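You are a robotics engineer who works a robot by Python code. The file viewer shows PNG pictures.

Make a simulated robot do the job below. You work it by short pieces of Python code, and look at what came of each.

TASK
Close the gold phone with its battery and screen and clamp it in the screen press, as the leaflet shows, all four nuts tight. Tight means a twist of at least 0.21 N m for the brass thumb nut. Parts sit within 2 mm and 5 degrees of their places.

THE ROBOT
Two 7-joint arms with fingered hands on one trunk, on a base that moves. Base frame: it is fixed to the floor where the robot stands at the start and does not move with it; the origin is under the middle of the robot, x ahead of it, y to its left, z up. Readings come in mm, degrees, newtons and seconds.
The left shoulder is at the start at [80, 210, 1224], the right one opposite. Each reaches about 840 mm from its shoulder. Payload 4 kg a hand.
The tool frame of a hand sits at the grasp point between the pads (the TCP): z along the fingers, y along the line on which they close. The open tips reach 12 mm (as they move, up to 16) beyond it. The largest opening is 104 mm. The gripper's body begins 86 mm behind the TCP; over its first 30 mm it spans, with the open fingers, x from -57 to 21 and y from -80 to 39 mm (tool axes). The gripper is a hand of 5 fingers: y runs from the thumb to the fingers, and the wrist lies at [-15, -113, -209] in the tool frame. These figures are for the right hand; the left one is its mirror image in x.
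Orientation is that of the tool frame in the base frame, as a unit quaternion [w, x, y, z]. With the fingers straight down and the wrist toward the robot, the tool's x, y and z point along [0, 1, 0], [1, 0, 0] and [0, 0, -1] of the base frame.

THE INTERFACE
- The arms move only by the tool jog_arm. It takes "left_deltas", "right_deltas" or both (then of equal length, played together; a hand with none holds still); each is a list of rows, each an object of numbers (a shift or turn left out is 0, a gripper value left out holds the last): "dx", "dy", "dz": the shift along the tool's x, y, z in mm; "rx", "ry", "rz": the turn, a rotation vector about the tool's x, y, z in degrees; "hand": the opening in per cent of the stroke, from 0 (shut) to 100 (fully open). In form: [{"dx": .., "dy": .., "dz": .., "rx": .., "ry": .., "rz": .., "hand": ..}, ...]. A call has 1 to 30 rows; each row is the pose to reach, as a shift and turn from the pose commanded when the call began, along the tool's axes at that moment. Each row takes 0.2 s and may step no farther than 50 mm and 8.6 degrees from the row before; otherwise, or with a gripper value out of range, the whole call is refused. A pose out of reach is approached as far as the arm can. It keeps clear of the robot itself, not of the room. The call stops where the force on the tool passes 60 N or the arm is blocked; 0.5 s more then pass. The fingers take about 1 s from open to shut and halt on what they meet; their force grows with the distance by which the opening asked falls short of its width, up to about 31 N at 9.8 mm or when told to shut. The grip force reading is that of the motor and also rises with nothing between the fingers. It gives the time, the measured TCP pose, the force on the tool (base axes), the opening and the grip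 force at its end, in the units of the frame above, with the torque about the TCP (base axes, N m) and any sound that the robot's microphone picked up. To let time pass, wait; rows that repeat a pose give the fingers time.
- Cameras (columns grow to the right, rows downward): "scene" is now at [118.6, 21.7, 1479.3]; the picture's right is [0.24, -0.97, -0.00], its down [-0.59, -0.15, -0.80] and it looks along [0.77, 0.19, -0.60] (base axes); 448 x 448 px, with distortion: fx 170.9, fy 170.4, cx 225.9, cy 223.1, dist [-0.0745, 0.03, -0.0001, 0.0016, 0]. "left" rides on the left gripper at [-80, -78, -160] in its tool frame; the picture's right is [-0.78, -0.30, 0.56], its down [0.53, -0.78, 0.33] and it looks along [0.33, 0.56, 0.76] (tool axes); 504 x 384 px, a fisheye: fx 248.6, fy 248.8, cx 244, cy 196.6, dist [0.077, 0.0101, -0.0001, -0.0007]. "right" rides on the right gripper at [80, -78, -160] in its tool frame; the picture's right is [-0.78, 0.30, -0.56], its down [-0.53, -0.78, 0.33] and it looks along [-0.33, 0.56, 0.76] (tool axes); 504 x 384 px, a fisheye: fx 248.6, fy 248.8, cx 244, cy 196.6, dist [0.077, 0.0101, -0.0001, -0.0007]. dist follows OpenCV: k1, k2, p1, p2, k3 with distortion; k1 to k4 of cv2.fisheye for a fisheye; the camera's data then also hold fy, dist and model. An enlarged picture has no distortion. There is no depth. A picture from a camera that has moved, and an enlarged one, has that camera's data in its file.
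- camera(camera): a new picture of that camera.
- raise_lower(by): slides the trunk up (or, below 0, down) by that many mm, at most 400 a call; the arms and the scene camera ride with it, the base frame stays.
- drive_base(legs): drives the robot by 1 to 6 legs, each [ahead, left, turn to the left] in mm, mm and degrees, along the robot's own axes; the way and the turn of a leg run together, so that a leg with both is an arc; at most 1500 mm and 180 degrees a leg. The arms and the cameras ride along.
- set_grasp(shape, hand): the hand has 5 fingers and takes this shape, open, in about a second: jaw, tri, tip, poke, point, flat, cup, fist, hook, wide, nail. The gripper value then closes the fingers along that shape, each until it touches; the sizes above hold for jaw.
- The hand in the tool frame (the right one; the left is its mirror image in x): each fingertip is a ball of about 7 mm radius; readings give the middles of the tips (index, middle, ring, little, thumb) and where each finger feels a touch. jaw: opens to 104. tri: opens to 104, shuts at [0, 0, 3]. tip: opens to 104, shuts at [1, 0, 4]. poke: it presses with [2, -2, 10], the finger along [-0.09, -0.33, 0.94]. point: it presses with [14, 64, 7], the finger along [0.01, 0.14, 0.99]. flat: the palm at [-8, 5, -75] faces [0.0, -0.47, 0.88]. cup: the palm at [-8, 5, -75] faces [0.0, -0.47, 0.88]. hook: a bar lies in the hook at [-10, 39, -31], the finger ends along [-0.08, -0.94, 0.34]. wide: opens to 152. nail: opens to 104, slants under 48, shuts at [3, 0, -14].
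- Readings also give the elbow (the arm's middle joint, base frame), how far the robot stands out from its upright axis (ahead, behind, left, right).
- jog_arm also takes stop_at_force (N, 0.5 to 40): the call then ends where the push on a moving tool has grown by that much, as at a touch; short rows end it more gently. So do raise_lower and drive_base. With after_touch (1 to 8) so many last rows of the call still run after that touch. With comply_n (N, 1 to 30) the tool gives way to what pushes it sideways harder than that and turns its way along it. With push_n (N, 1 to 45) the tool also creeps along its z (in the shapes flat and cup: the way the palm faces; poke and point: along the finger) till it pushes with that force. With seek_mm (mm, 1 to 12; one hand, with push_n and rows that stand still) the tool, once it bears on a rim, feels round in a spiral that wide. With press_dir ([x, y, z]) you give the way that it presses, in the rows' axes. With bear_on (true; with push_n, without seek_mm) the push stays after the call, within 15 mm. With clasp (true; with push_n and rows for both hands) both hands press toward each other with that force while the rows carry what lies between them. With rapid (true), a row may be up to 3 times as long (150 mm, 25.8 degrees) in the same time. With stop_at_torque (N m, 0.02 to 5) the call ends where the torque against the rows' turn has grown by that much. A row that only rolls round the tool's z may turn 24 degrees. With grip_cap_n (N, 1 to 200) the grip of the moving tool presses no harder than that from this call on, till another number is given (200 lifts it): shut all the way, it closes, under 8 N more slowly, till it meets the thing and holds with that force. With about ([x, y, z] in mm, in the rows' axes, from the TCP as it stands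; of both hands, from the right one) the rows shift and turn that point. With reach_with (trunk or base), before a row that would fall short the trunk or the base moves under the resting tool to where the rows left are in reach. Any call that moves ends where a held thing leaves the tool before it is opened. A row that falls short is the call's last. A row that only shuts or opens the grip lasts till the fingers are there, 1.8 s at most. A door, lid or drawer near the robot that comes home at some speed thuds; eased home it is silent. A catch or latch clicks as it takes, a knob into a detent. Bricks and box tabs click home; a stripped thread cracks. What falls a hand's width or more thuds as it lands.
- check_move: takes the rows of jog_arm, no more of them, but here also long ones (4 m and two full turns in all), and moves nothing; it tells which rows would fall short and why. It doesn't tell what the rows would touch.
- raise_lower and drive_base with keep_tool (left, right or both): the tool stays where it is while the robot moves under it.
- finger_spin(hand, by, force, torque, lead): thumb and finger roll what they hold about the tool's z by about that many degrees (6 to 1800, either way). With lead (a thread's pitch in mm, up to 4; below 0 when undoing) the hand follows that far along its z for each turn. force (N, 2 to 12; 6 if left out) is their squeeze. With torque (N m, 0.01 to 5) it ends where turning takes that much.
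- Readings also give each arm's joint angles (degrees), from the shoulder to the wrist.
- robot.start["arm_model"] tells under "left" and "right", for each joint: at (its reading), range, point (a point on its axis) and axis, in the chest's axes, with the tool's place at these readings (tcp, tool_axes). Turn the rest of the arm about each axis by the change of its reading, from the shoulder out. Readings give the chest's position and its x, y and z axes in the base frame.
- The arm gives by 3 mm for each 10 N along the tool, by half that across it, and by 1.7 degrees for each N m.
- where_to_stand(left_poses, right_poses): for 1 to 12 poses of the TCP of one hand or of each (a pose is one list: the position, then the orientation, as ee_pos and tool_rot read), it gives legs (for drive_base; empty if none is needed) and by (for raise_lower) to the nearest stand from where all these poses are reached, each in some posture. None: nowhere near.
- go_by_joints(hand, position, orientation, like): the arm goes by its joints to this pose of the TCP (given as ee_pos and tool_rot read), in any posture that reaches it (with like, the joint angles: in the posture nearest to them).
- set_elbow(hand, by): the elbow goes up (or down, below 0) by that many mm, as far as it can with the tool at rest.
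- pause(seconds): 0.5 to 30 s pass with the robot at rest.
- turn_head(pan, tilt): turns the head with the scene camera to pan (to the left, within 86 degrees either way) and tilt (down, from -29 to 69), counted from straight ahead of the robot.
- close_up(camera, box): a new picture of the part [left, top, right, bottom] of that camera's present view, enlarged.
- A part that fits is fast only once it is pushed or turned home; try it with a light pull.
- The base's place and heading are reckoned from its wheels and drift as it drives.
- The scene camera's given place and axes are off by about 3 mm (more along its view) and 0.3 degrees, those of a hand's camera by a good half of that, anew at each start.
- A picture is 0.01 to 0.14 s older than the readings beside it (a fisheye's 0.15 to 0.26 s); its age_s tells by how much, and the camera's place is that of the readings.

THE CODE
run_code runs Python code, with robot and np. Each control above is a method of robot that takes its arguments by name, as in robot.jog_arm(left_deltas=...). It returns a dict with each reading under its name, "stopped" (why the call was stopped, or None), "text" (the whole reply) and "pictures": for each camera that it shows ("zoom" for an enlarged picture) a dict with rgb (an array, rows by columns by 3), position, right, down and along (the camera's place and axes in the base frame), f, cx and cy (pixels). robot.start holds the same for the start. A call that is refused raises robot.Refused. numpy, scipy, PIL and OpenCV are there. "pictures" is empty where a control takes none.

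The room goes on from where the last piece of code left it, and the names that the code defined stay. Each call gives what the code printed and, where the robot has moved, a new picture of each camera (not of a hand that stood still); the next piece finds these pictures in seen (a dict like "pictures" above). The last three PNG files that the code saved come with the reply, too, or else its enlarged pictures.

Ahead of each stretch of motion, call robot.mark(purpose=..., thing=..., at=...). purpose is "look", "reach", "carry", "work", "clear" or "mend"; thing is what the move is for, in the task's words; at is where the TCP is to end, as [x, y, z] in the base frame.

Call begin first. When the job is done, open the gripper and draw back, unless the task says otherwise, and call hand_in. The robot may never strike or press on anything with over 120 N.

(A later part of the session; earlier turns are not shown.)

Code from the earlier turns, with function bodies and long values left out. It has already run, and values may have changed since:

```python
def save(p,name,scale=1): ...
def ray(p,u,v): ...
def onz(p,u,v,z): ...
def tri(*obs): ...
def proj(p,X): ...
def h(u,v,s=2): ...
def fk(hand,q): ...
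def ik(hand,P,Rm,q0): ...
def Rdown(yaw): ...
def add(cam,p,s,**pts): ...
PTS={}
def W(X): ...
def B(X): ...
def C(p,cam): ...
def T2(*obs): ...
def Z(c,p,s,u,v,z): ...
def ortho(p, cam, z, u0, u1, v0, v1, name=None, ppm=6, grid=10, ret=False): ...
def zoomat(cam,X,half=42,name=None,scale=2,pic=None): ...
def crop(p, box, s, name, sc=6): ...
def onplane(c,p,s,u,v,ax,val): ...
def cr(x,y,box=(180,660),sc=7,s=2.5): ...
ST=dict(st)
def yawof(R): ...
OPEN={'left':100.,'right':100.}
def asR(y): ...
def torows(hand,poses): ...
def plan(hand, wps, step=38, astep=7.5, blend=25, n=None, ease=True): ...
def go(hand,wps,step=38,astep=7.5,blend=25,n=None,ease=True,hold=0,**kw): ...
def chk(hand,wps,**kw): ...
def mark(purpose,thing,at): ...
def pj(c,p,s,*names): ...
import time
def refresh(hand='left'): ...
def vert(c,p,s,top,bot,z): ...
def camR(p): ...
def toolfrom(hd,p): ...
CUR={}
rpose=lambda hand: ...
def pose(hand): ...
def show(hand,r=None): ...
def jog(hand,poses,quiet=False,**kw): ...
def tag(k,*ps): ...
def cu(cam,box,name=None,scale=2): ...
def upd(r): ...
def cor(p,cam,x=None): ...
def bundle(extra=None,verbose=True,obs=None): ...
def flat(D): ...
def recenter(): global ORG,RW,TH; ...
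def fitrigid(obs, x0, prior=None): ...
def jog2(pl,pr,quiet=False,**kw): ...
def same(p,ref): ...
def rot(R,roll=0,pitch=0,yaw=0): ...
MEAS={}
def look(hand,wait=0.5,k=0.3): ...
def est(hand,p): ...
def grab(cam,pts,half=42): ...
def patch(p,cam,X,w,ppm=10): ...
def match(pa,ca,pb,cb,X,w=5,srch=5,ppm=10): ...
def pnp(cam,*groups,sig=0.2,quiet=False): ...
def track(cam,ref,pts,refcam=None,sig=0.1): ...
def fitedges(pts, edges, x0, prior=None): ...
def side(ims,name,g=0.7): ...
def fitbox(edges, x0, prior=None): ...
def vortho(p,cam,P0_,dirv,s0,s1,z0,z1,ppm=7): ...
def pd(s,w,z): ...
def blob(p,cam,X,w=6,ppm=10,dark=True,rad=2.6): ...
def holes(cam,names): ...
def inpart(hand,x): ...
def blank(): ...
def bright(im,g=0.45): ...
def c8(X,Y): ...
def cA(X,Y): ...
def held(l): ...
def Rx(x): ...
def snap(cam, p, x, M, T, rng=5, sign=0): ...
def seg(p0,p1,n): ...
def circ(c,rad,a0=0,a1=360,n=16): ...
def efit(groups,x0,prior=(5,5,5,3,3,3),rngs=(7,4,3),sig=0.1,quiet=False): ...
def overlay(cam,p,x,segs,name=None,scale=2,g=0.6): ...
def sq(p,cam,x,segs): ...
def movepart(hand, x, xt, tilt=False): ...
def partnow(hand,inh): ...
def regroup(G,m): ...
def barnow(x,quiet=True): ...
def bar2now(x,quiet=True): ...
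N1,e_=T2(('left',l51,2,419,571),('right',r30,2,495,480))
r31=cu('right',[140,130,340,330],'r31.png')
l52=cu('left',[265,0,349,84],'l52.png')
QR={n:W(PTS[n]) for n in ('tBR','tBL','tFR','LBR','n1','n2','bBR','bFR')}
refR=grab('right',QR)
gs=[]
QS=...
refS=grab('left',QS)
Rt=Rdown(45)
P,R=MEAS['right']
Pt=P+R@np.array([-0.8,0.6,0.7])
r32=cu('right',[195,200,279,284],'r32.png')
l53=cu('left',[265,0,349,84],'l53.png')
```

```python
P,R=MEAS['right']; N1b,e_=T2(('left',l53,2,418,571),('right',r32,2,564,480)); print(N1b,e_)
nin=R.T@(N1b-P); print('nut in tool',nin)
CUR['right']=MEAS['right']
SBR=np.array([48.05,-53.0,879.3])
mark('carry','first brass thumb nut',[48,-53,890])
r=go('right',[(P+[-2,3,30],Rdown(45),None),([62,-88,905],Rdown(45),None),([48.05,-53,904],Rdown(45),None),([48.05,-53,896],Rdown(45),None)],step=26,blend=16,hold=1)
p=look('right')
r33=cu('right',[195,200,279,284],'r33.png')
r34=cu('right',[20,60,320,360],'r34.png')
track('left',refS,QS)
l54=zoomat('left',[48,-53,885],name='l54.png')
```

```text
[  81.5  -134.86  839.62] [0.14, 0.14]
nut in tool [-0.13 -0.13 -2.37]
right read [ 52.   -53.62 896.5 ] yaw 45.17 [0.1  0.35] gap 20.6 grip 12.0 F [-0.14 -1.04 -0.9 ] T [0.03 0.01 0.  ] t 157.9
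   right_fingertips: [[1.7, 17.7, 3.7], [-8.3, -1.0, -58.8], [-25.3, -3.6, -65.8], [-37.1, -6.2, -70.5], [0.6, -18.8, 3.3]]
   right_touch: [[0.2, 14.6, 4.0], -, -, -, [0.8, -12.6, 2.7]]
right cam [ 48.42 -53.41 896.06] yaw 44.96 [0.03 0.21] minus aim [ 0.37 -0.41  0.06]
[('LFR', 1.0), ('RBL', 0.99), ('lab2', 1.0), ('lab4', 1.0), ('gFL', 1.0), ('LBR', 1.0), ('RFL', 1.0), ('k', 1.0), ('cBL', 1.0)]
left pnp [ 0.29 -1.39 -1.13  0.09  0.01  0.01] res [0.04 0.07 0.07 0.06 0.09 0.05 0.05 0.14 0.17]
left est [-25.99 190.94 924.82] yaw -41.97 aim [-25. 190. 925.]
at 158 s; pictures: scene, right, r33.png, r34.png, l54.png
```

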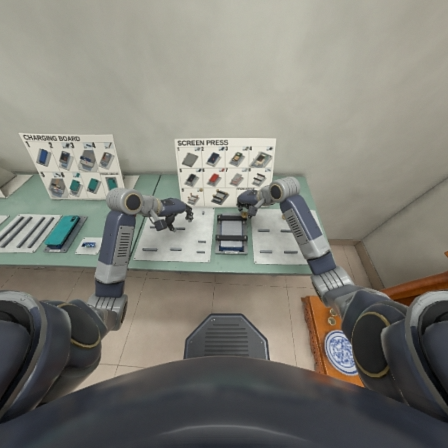

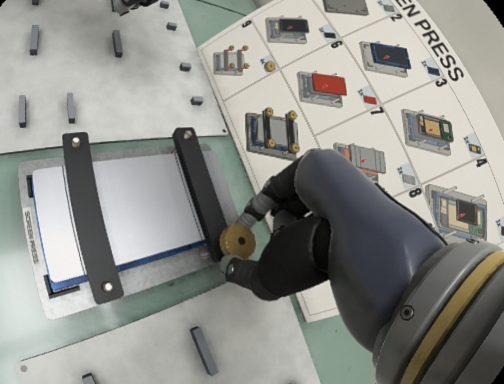

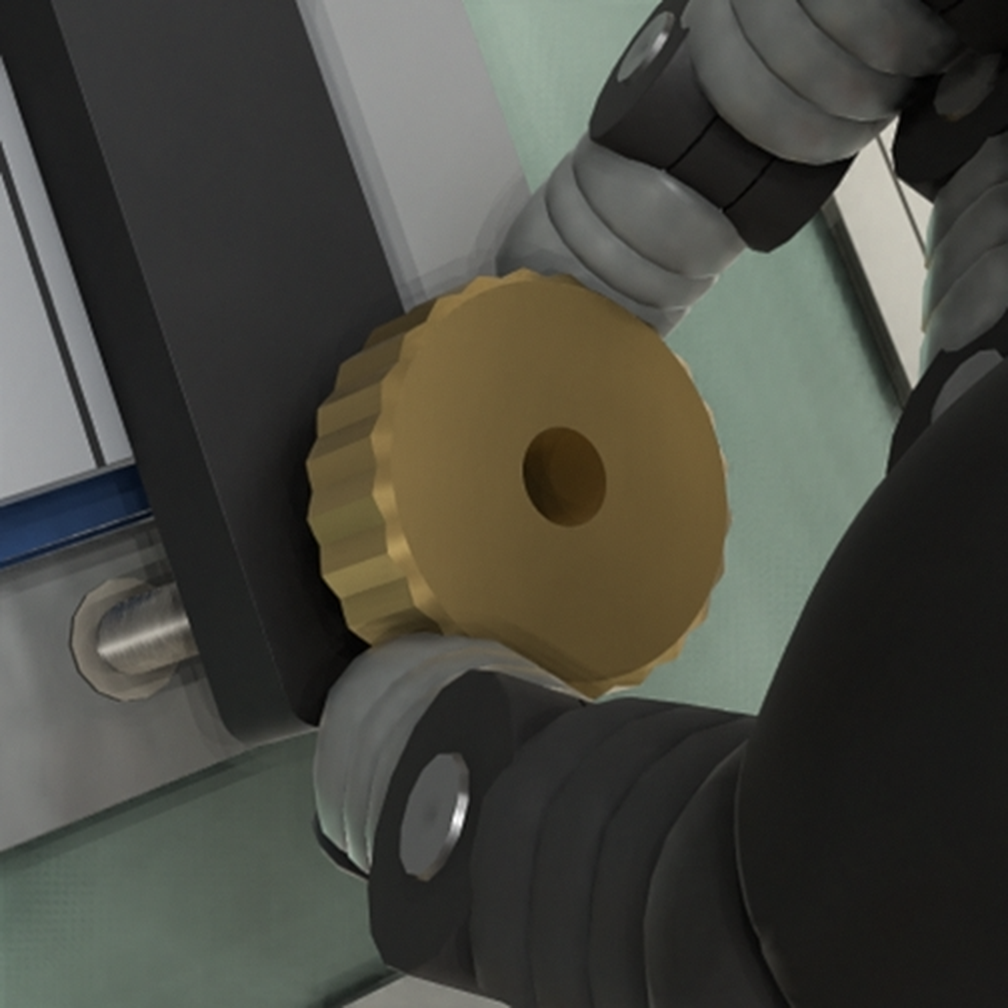

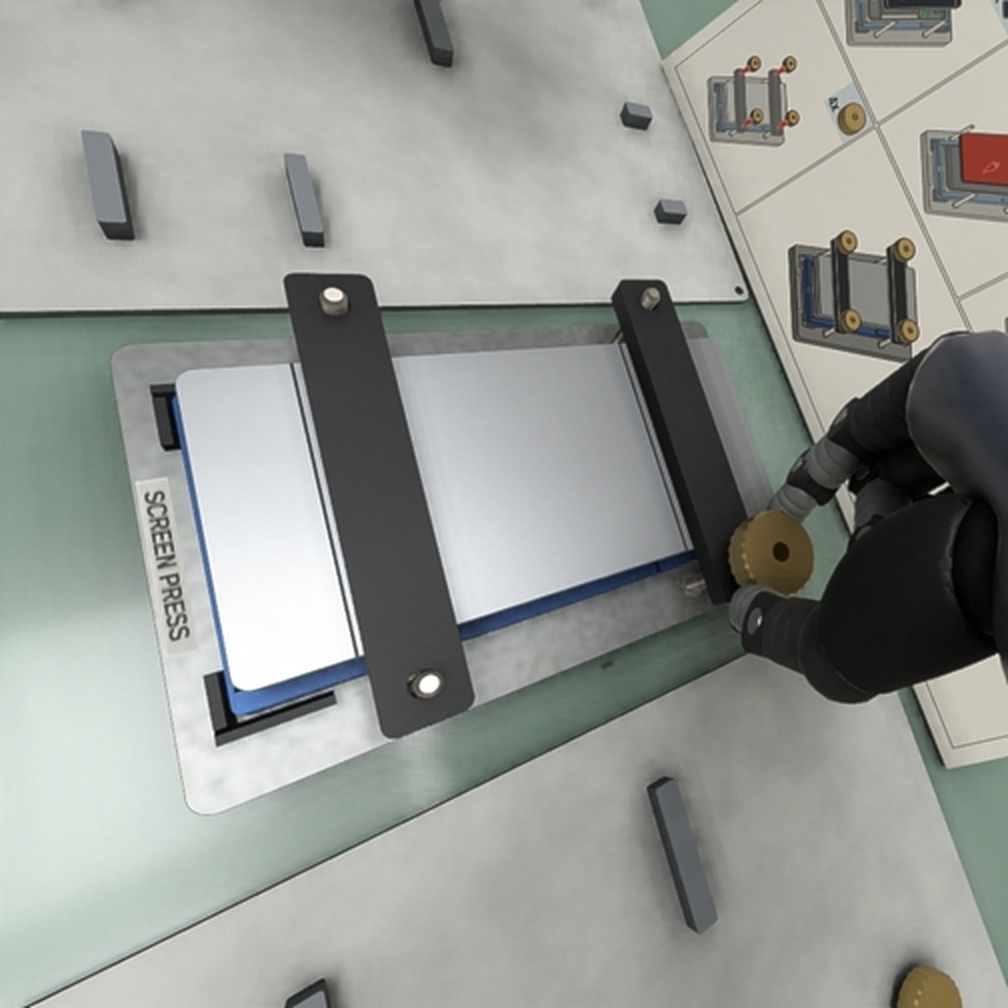

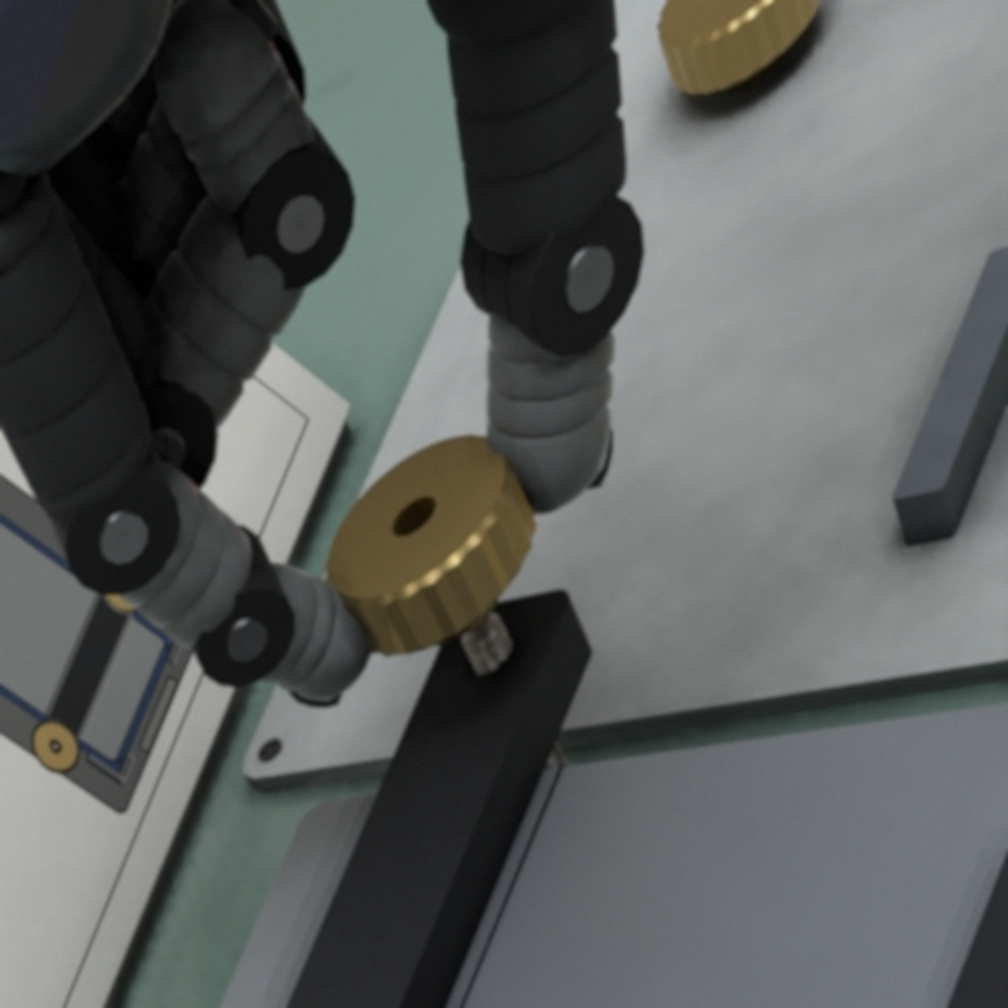

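```python
QP={n:W(PTS[n]) for n in ('tBL','tFL','tFR','LBR','RFL','sp1','bBR','lab2','lab4','gFR')}
refP=grab('right',QP)
gs=[]
for n,rad,dk in (('tFL',2.0,False),('tFR',2.0,False),('LBR',2.6,True)):
    uv,q=blob(refP[n],'right',W(PTS[n]),w=8,rad=rad,dark=dk); print(n,round(q)); gs.append((refP[n],1,{n:uv}))
pnp('right',(r34,2,{'tBL':(655,292),'sp1':(607,664)}),(r33,2,{'bBR':(127,639)}),*gs)
est('right',r33)
Nn,e_=T2(('left',l54,2,414,516),('right',r33,2,565,476)); P,R=MEAS['right']; print(Nn,e_,'in tool',R.T@(Nn-P),'pred',P+R@nin)
xn=np.r_[Nn,0,0,0]
GN=[('right',r33,circ([0,0,0],3.05)),('left',l54,circ([0,0,0],3.05))]
segs=[circ([0,0,0],3.05),circ([0,0,0],13,n=24),circ([0,0,-10],14,n=24),circ(SBR-Nn,2.05),circ(SBR-Nn-[0,0,4.8],3)]
overlay('right',r33,xn,segs,'o1.png',g=.8); overlay('left',l54,xn,segs,'o2.png',g=.7)
```

```text
tFL 131
tFR 152
LBR 108
right pnp [ 0.3  -0.36  0.57  0.06  0.02 -0.04] res [0.62 0.39 0.13 0.06 0.1  0.4 ]
right est [ 49.2  -52.94 896.01] yaw 45.02 aim [ 48.05 -53.   896.  ]
[ 49.64 -52.87 898.59] [0.19, 0.19] in tool [-0.25  0.37 -2.58] pred [ 49.2  -53.14 898.38]
at 158 s; pictures: o1.png, o2.png
```

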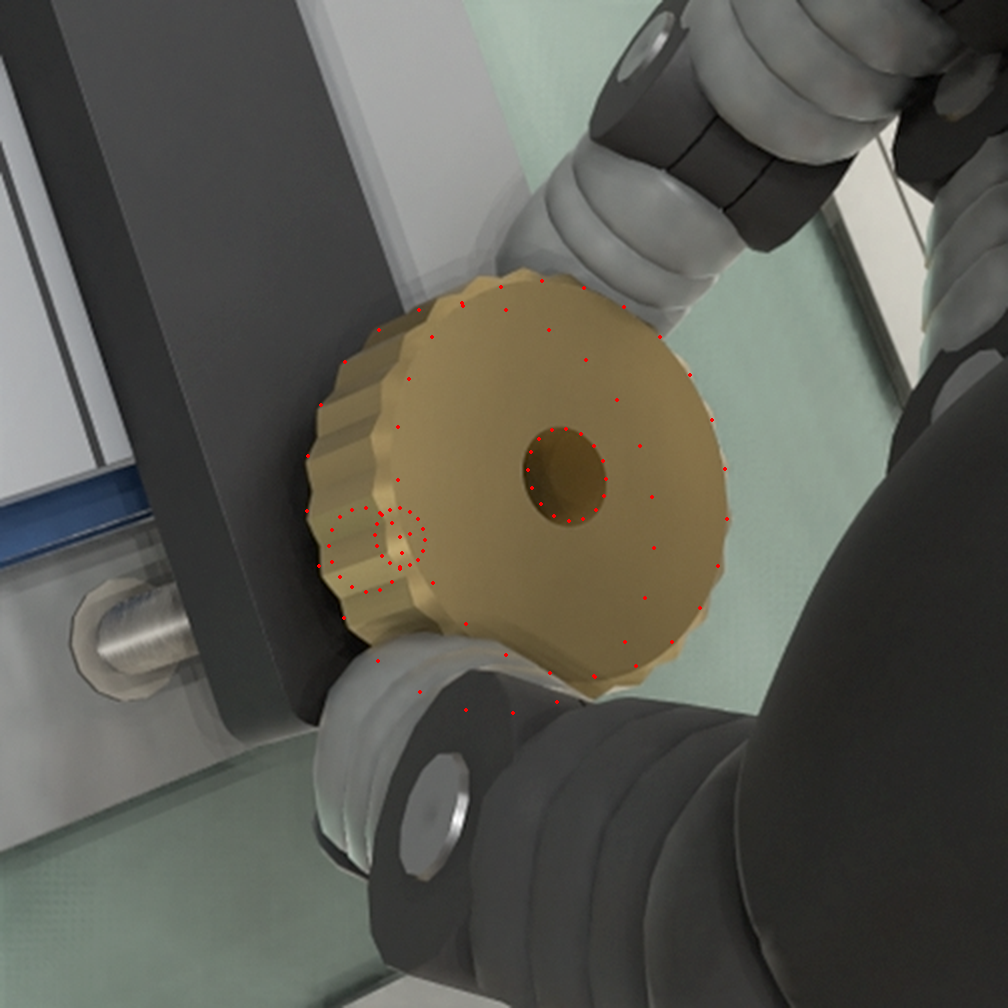

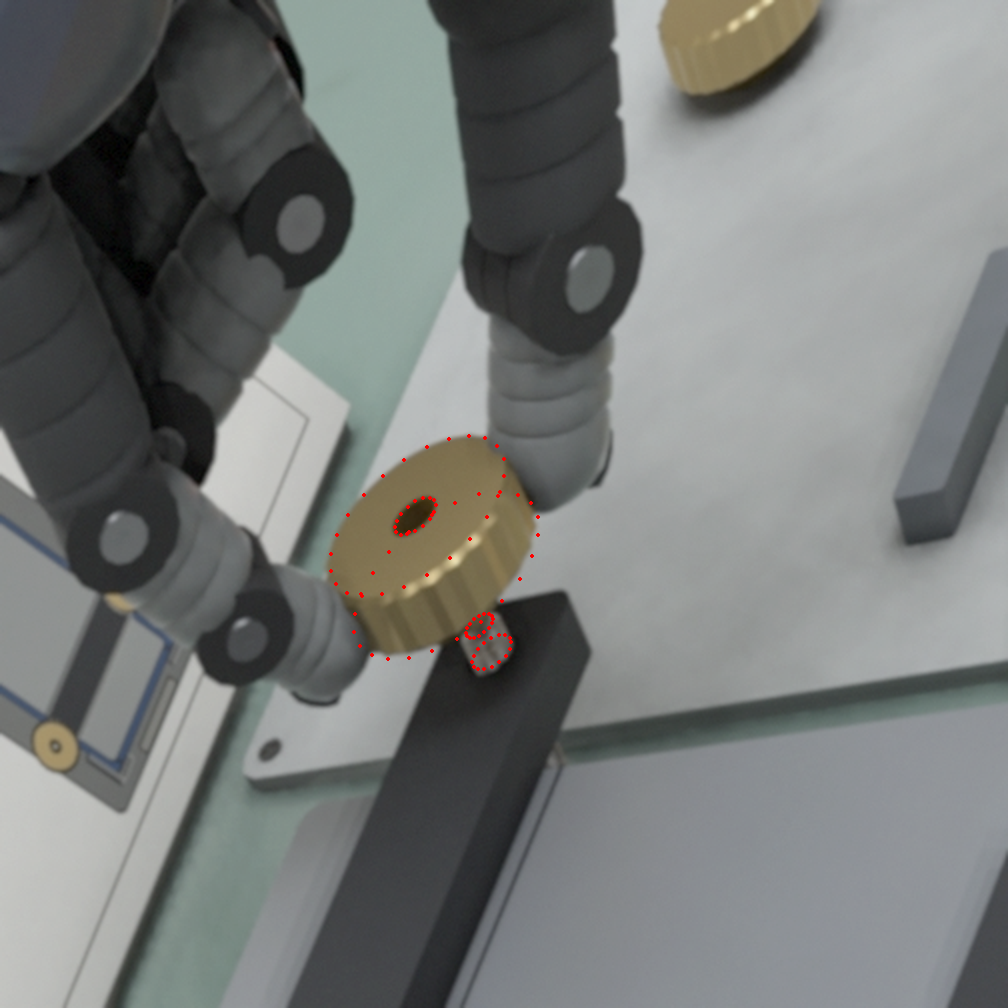

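```python
CUR['right']=MEAS['right']; P,R=MEAS['right']; nin=R.T@(Nn-P)
Rt=Rdown(45)
ps=[(P+[-1.0,-0.1,-1.0],Rt,None),(P+[-1.1,-0.1,-2.5],Rt,None),(P+[-1.1,-0.1,-3.6],Rt,None)]
r=jog('right',held(ps))
time.sleep(.4)
track('right',refP,QP)
P,R=MEAS['right']; print('nut pred',P+R@nin)
blank()
```

```text
right read [ 50.49 -52.83 891.2 ] yaw 44.59 [ 0.09 -0.07] gap 20.6 grip 12.0 F [ 0.21  0.23 -0.4 ] T [-0.03  0.    0.02] t 158.8
   right_fingertips: [[1.7, 17.7, 3.7], [-8.3, -1.0, -58.8], [-25.3, -3.6, -65.8], [-37.1, -6.2, -70.5], [0.6, -18.8, 3.3]]
   right_touch: [[0.2, 13.6, 3.2], -, -, -, [0.9, -13.0, 3.9]]
[('tBL', 1.0), ('tFL', 1.0), ('tFR', 1.0), ('LBR', 1.0), ('RFL', 1.0), ('sp1', 1.0), ('bBR', 0.99), ('lab2', 1.0), ('lab4', 1.0), ('gFR', 1.0)]
right pnp [ 0.28 -0.35 -0.63  0.04  0.04  0.1 ] res [0.08 0.01 0.05 0.06 0.01 0.09 0.05 0.01 0.01 0.04]
right est [ 48.01 -53.02 892.37] yaw 44.48 aim [ 48.1  -53.04 892.41]
nut pred [ 48.45 -52.93 894.95]
at 159 s; pictures: scene, right, z.png
```

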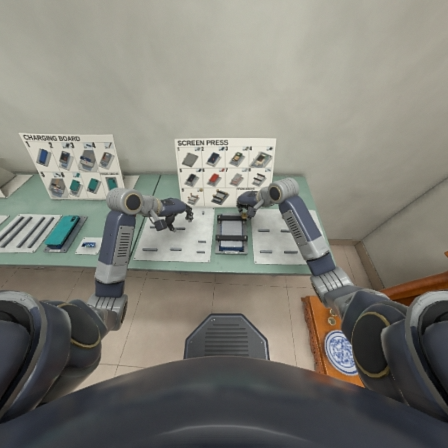

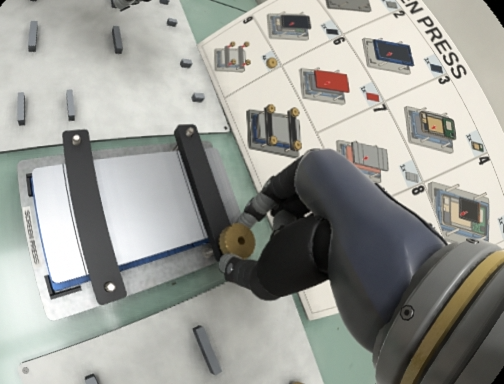

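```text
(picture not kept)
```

```python
CUR['right']=MEAS['right']; P,R=MEAS['right']
r=jog('right',[(P,R,None)]*8,push_n=3)
time.sleep(.4)
track('right',refP,QP)
P,R=MEAS['right']; print('nut pred',P+R@nin)
r35=cu('right',[195,200,279,284],'r35.png')
track('left',refS,QS)
l55=zoomat('left',[48,-53,885],name='l55.png')
```

```text
right read [ 50.19 -52.26 888.6 ] yaw 44.48 [ 0.09 -0.07] gap 20.6 grip 11.9 F [-1.42 -0.24  3.1 ] T [-0.01 -0.01 -0.03] t 160.6
   right_mean force: [-0.39, -0.85, 1.46]
   right_fingertips: [[-0.1, 18.4, 3.9], [-8.3, -1.0, -58.8], [-25.3, -3.6, -65.8], [-37.1, -6.2, -70.5], [0.4, -18.8, 2.7]]
   right_touch: [[0.2, 12.8, 4.1], -, -, -, [-0.3, -14.8, 3.4]]
[('tBL', 1.0), ('tFL', 1.0), ('tFR', 1.0), ('LBR', 1.0), ('RFL', 1.0), ('sp1', 0.99), ('bBR', 0.98), ('lab2', 1.0), ('lab4', 1.0), ('gFR', 1.0)]
right pnp [ 0.55  1.14 -0.42  0.02  0.07 -0.05] res [0.03 0.07 0.07 0.08 0.04 0.12 0.04 0.02 0.06 0.01]
right est [ 47.93 -53.33 888.44] yaw 44.45 aim [ 50.19 -52.26 888.6 ]
nut pred [ 48.37 -53.24 891.02]
[('LFR', 1.0), ('RBL', 0.99), ('lab2', 1.0), ('lab4', 1.0), ('gFL', 1.0), ('LBR', 1.0), ('RFL', 1.0), ('k', 1.0), ('cBL', 1.0)]
left pnp [ 0.31 -1.41 -0.99  0.09  0.01  0.01] res [0.05 0.07 0.04 0.04 0.08 0.05 0.04 0.13 0.12]
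left est [-26.19 190.92 924.83] yaw -41.97 aim [-25. 190. 925.]
at 161 s; pictures: scene, right, r35.png, l55.png
```

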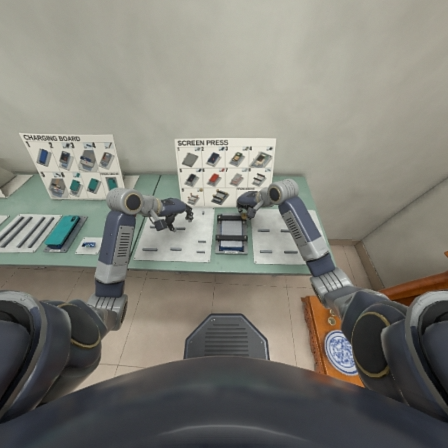

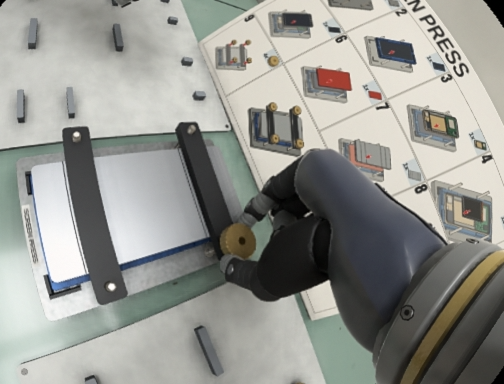

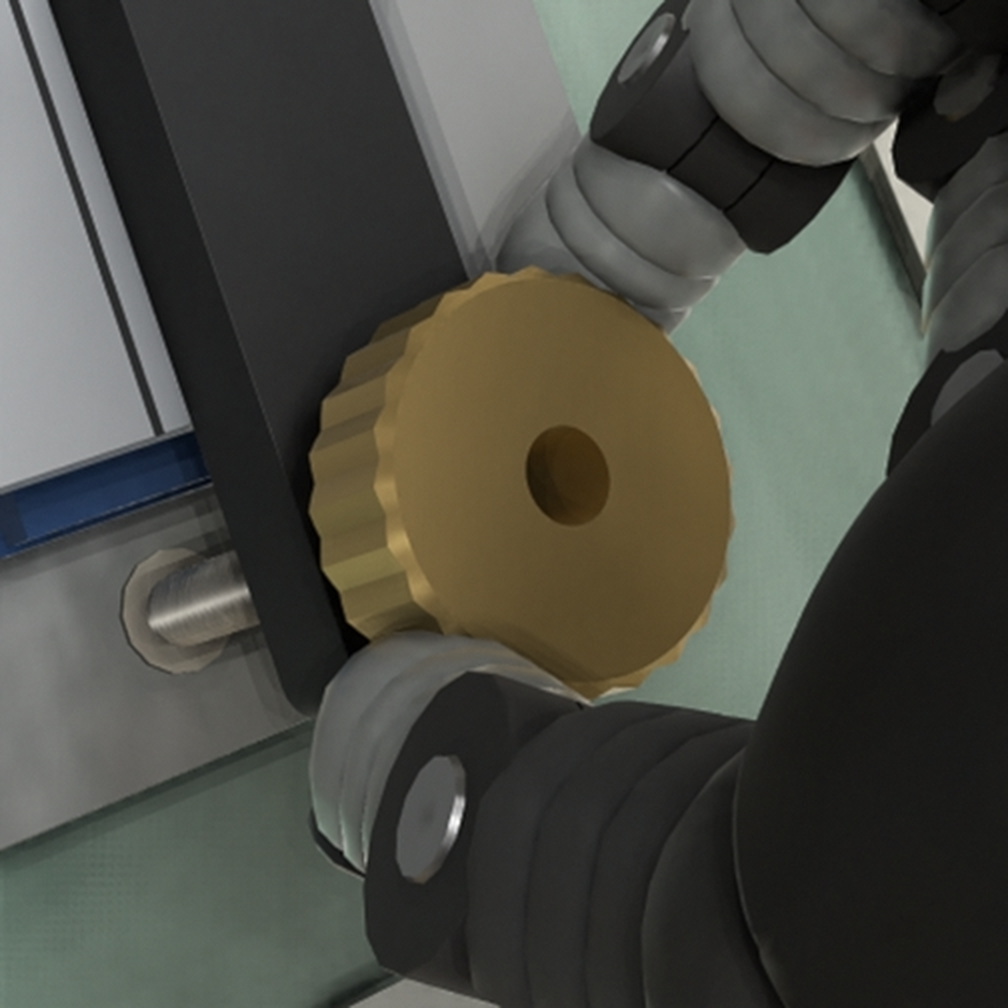

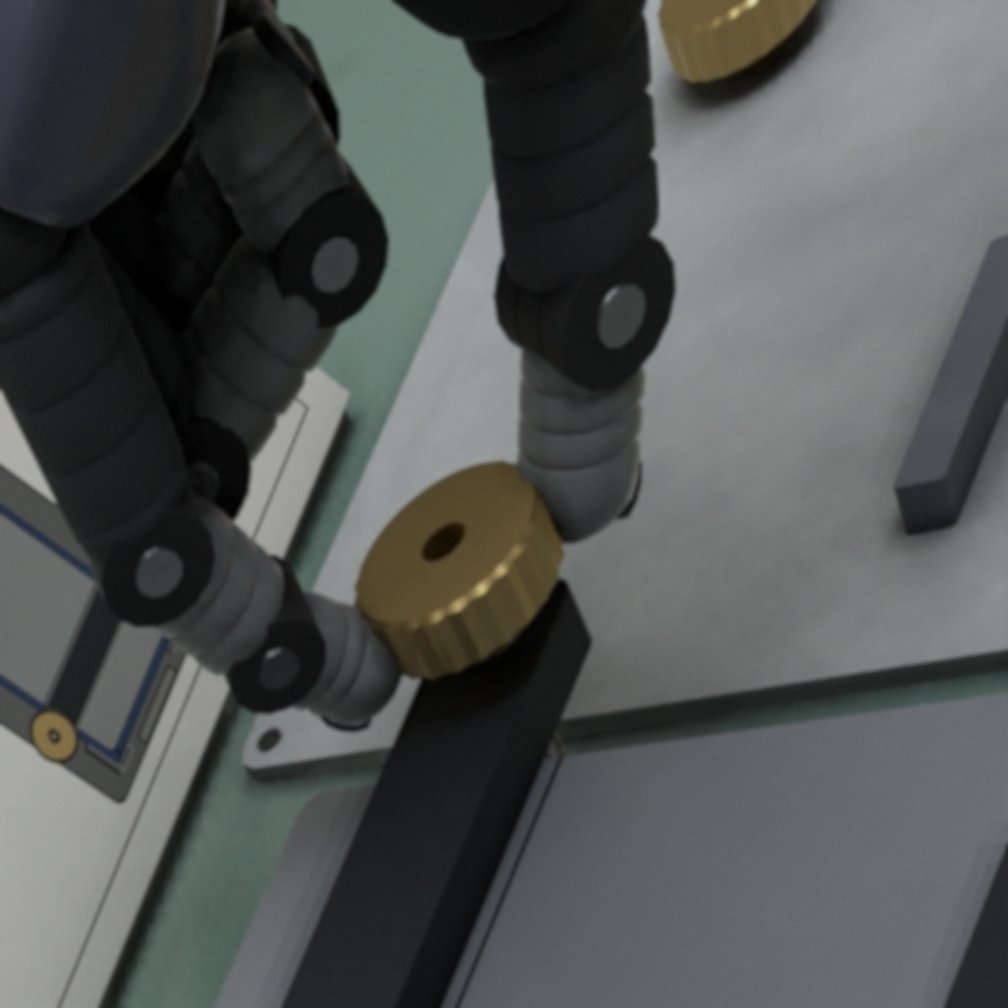

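```python
print(T2(('left',l55,2,443,541),('right',r35,2,568,475)))
mark('work','first brass thumb nut',[48,-53,886])
r=upd(robot.finger_spin(hand='right',by=1200,lead=1.0,torque=0.06,force=6)); CUR.pop('right',None)
print(r['text'])
time.sleep(.4)
track('right',refP,QP)
r36=cu('right',[195,200,279,284],'r36.png')
track('left',refS,QS)
l56=zoomat('left',[48,-53,885],name='l56.png')
```

```text
(array([ 48.03, -53.22, 891.96]), [0.26, 0.26])
time_s: 200.5
left_ee_pos: [709.1, 349.5, 925.4]
left_tool_rot: [0.001, 0.808, 0.589, 0.001]
left_force: [1.0, -0.1, 0.9]
left_wrist_torque: [-0.02, 0.02, -0.01]
left_finger_gap: 51.0
left_grasp_force: 0.0
left_shape: tri
left_fingertips: [[-8.7, 33.1, 4.2], [8.8, 33.1, 4.0], [24.6, -6.2, -56.3], [36.4, -7.4, -62.0], [0.1, -33.5, 3.1]]
left_joint angles: [46.6, 29.8, -48.7, 105.3, 44.3, -89.8, -25.2]
left_elbow: [364.5, 355.6, 954.0]
right_ee_pos: [876.4, 158.8, 885.5]
right_tool_rot: [0.001, 0.184, 0.983, 0.0]
right_force: [-0.1, -0.2, -0.4]
right_wrist_torque: [-0.03, 0.02, 0.0]
right_finger_gap: 31.0
right_grasp_force: 0.0
right_shape: tip
right_fingertips: [[0.6, 21.5, 3.8], [-7.2, -2.7, -50.6], [-25.2, -5.3, -59.2], [-37.2, -6.9, -65.8], [1.2, -22.7, 3.2]]
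right_joint angles: [25.2, 35.4, -46.2, 87.4, 37.1, -75.8, -16.7]
right_elbow: [682.4, -170.3, 967.6]
trunk travel left (down, up): [-598.0, 242.0]
robot x, y, heading: [359.5, -4.2, 25.6]
stands out: [598.0, 270.0, 384.0, 360.0]
chest position: [360.5, -3.1, 1222.8]
chest axes: [[0.8995, 0.4368, -0.0025], [-0.4368, 0.8995, -0.0002], [0.0022, 0.0013, 1.0]]
head pan, tilt: [0.1, 55.0]
fingers rolled: 883.0
strokes: 20
stopped: the twist at the wrist rose to the torque asked for
[('tBL', 0.99), ('tFL', 1.0), ('tFR', 1.0), ('LBR', 1.0), ('RFL', 1.0), ('sp1', 0.99), ('bBR', 0.98), ('lab2', 1.0), ('lab4', 1.0), ('gFR', 1.0)]
right pnp [-0.53  0.3   0.44  0.03  0.01 -0.  ] res [0.08 0.05 0.03 0.01 0.01 0.08 0.01 0.04 0.02 0.01]
right est [ 47.93 -53.31 885.26] yaw 44.51 aim [ 48.19 -52.57 885.5 ]
[('LFR', 1.0), ('RBL', 0.5), ('lab2', 1.0), ('lab4', 1.0), ('gFL', 1.0), ('LBR', 1.0), ('RFL', 1.0), ('k', 1.0), ('cBL', 1.0)]
left pnp [ 0.32 -1.66 -1.06  0.07  0.01  0.02] res [0.05 0.07 0.05 0.08 0.06 0.07 0.13 0.06]
left est [-26.   190.83 924.81] yaw -41.97 aim [-25. 190. 925.]
at 201 s; pictures: scene, right, r36.png, l56.png
```

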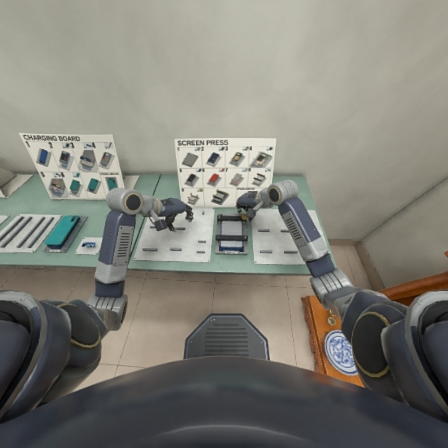

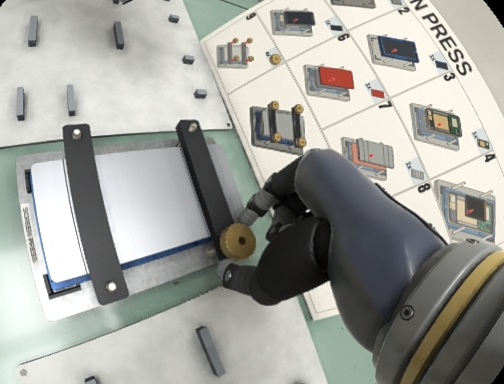

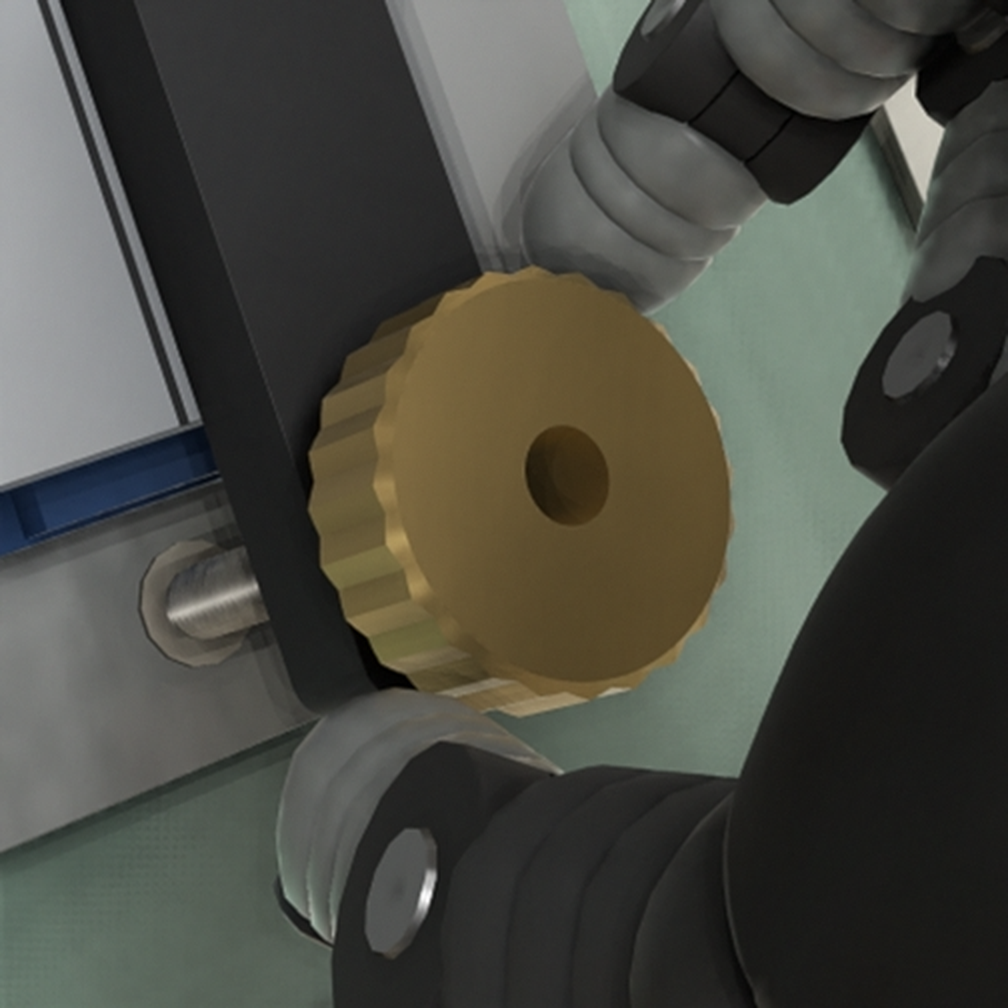

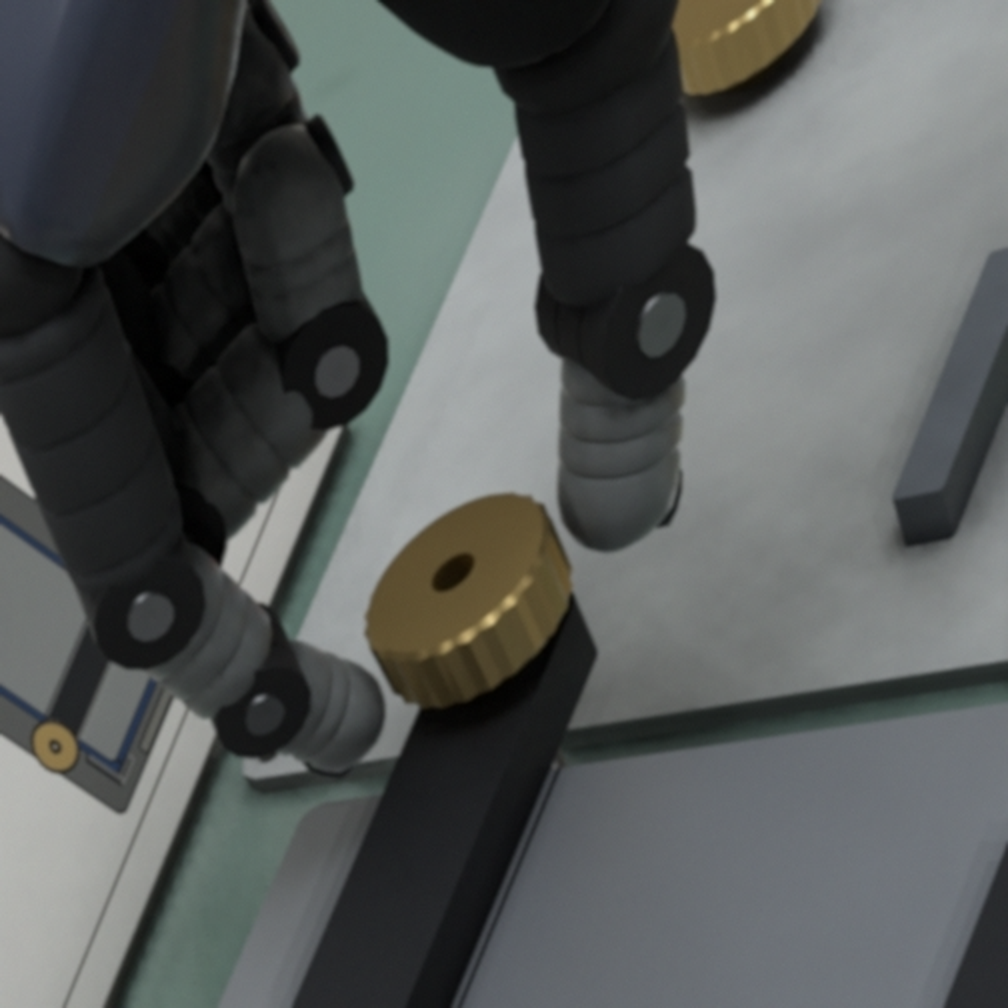

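```python
print(T2(('left',l56,2,453,572),('right',r36,2,567,475)))
l57=zoomat('left',[48,45,875],name='l57.png')
r37=zoomat('right',[48,45,875],name='r37.png')
```

```text
(array([ 48.05, -53.19, 888.53]), [0.18, 0.18])
at 201 s; pictures: l57.png, r37.png
```

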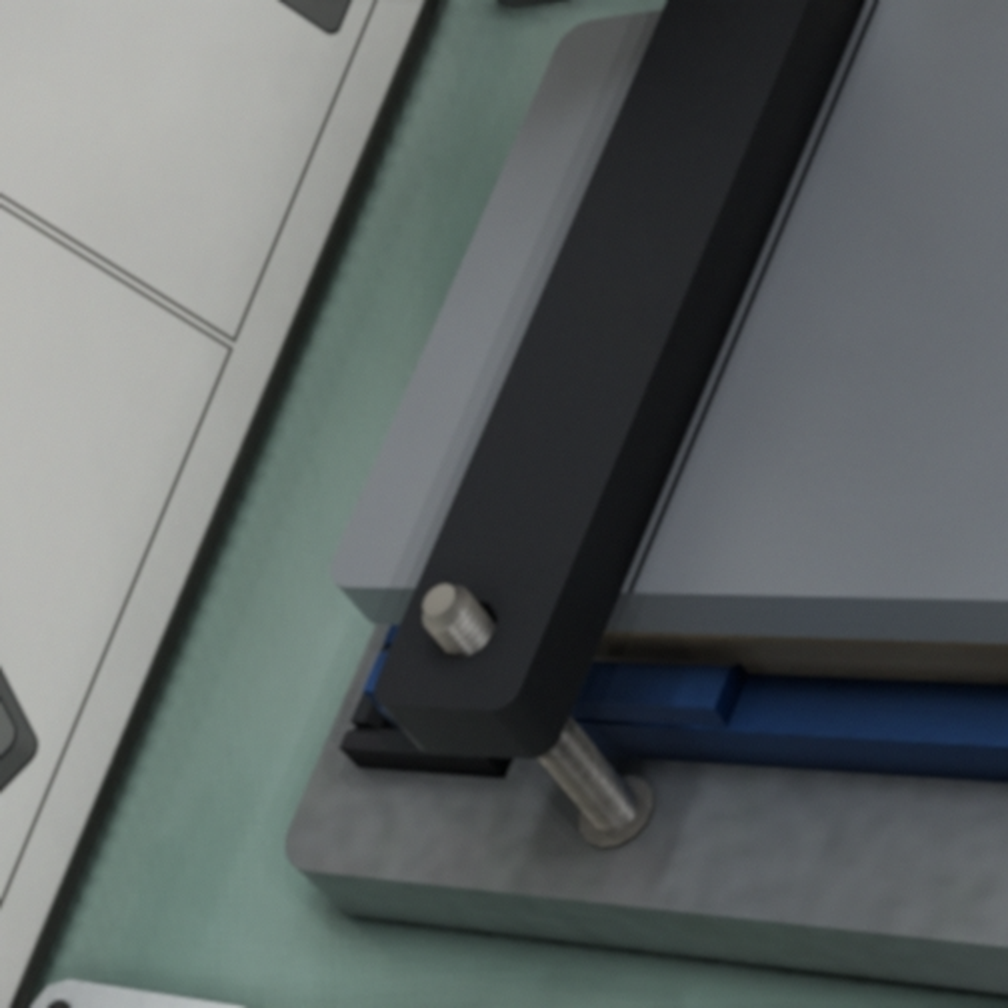

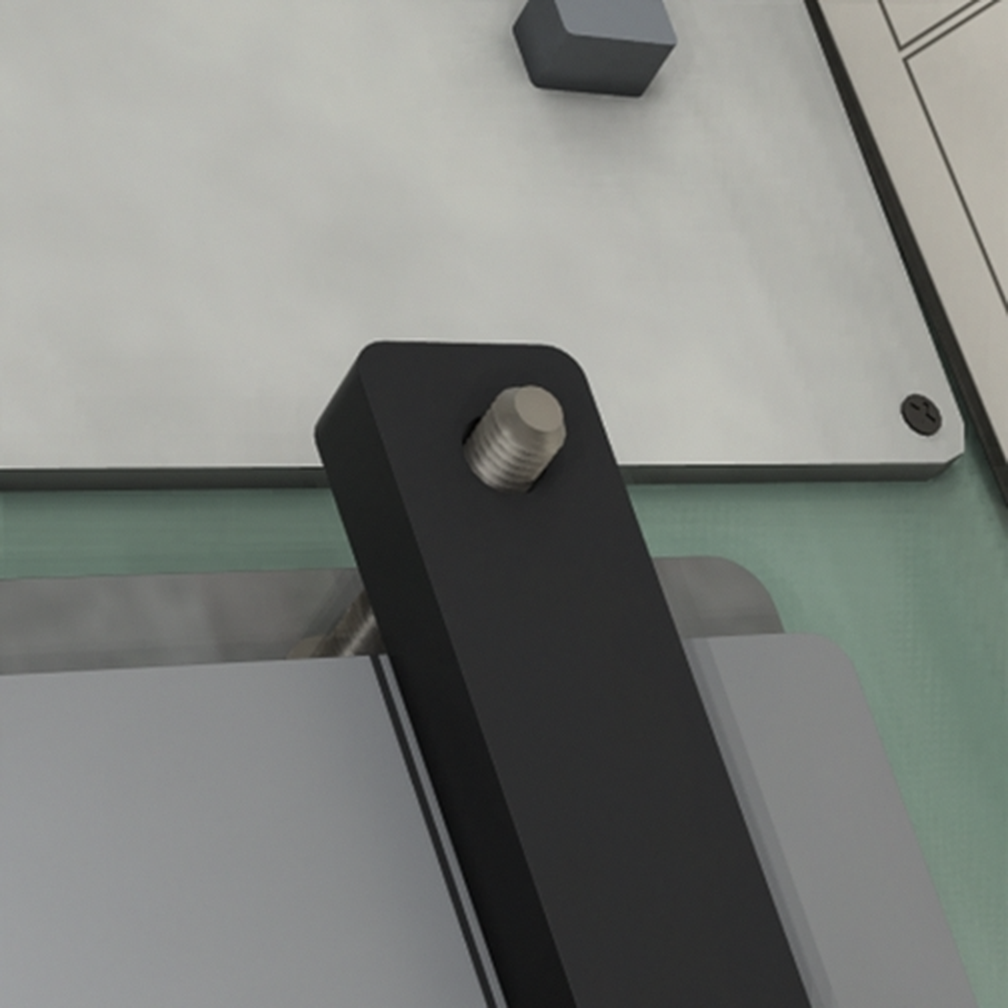

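```python
CUR['right']=MEAS['right']; P,R=MEAS['right']; OPEN['right']=31
N2=W(PTS['n2']).copy(); N2[2]=839.8
mark('reach','second brass thumb nut',N2-[0,0,0.5])
r=go('right',[(P+[0,0,26],Rdown(45),39),([80,-205,905],Rdown(45),40),([N2[0],N2[1],880],Rdown(45),40),([N2[0],N2[1],858],Rdown(45),39)],step=36,blend=20,hold=1)
p=look('right')
r38=cu('right',[180,205,264,289],'r38.png')
track('left',refS,QS)
l58=zoomat('left',N2,name='l58.png')
gs=holes('right',['RBL','RFL','RBR','RFR','LBR'])
```

```text
right read [  90.2  -243.26  854.7 ] yaw 45.06 [0.04 0.25] gap 39.3 grip 0.0 F [-0.03  0.67 -0.1 ] T [-0.05  0.    0.01] t 202.9
   right_fingertips: [[-0.1, 26.9, 3.7], [-8.1, -4.1, -46.6], [-25.0, -6.6, -56.0], [-35.9, -8.4, -60.8], [0.2, -28.3, 2.3]]
right cam [  90.53 -243.19  854.27] yaw 44.99 [-0.01  0.24] minus aim [ 2.15 -0.56 -3.73]
[('LFR', 1.0), ('RBL', 0.99), ('lab2', 1.0), ('lab4', 1.0), ('gFL', 1.0), ('LBR', 1.0), ('RFL', 1.0), ('k', 1.0), ('cBL', 1.0)]
left pnp [ 0.26 -1.5  -0.93  0.08  0.02  0.01] res [0.05 0.07 0.05 0.06 0.06 0.05 0.04 0.09 0.1 ]
left est [-25.99 190.54 924.81] yaw -41.96 aim [-25. 190. 925.]
RBL 121 RBR 106 LBR 96
at 203 s; pictures: scene, right, r38.png, l58.png
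```

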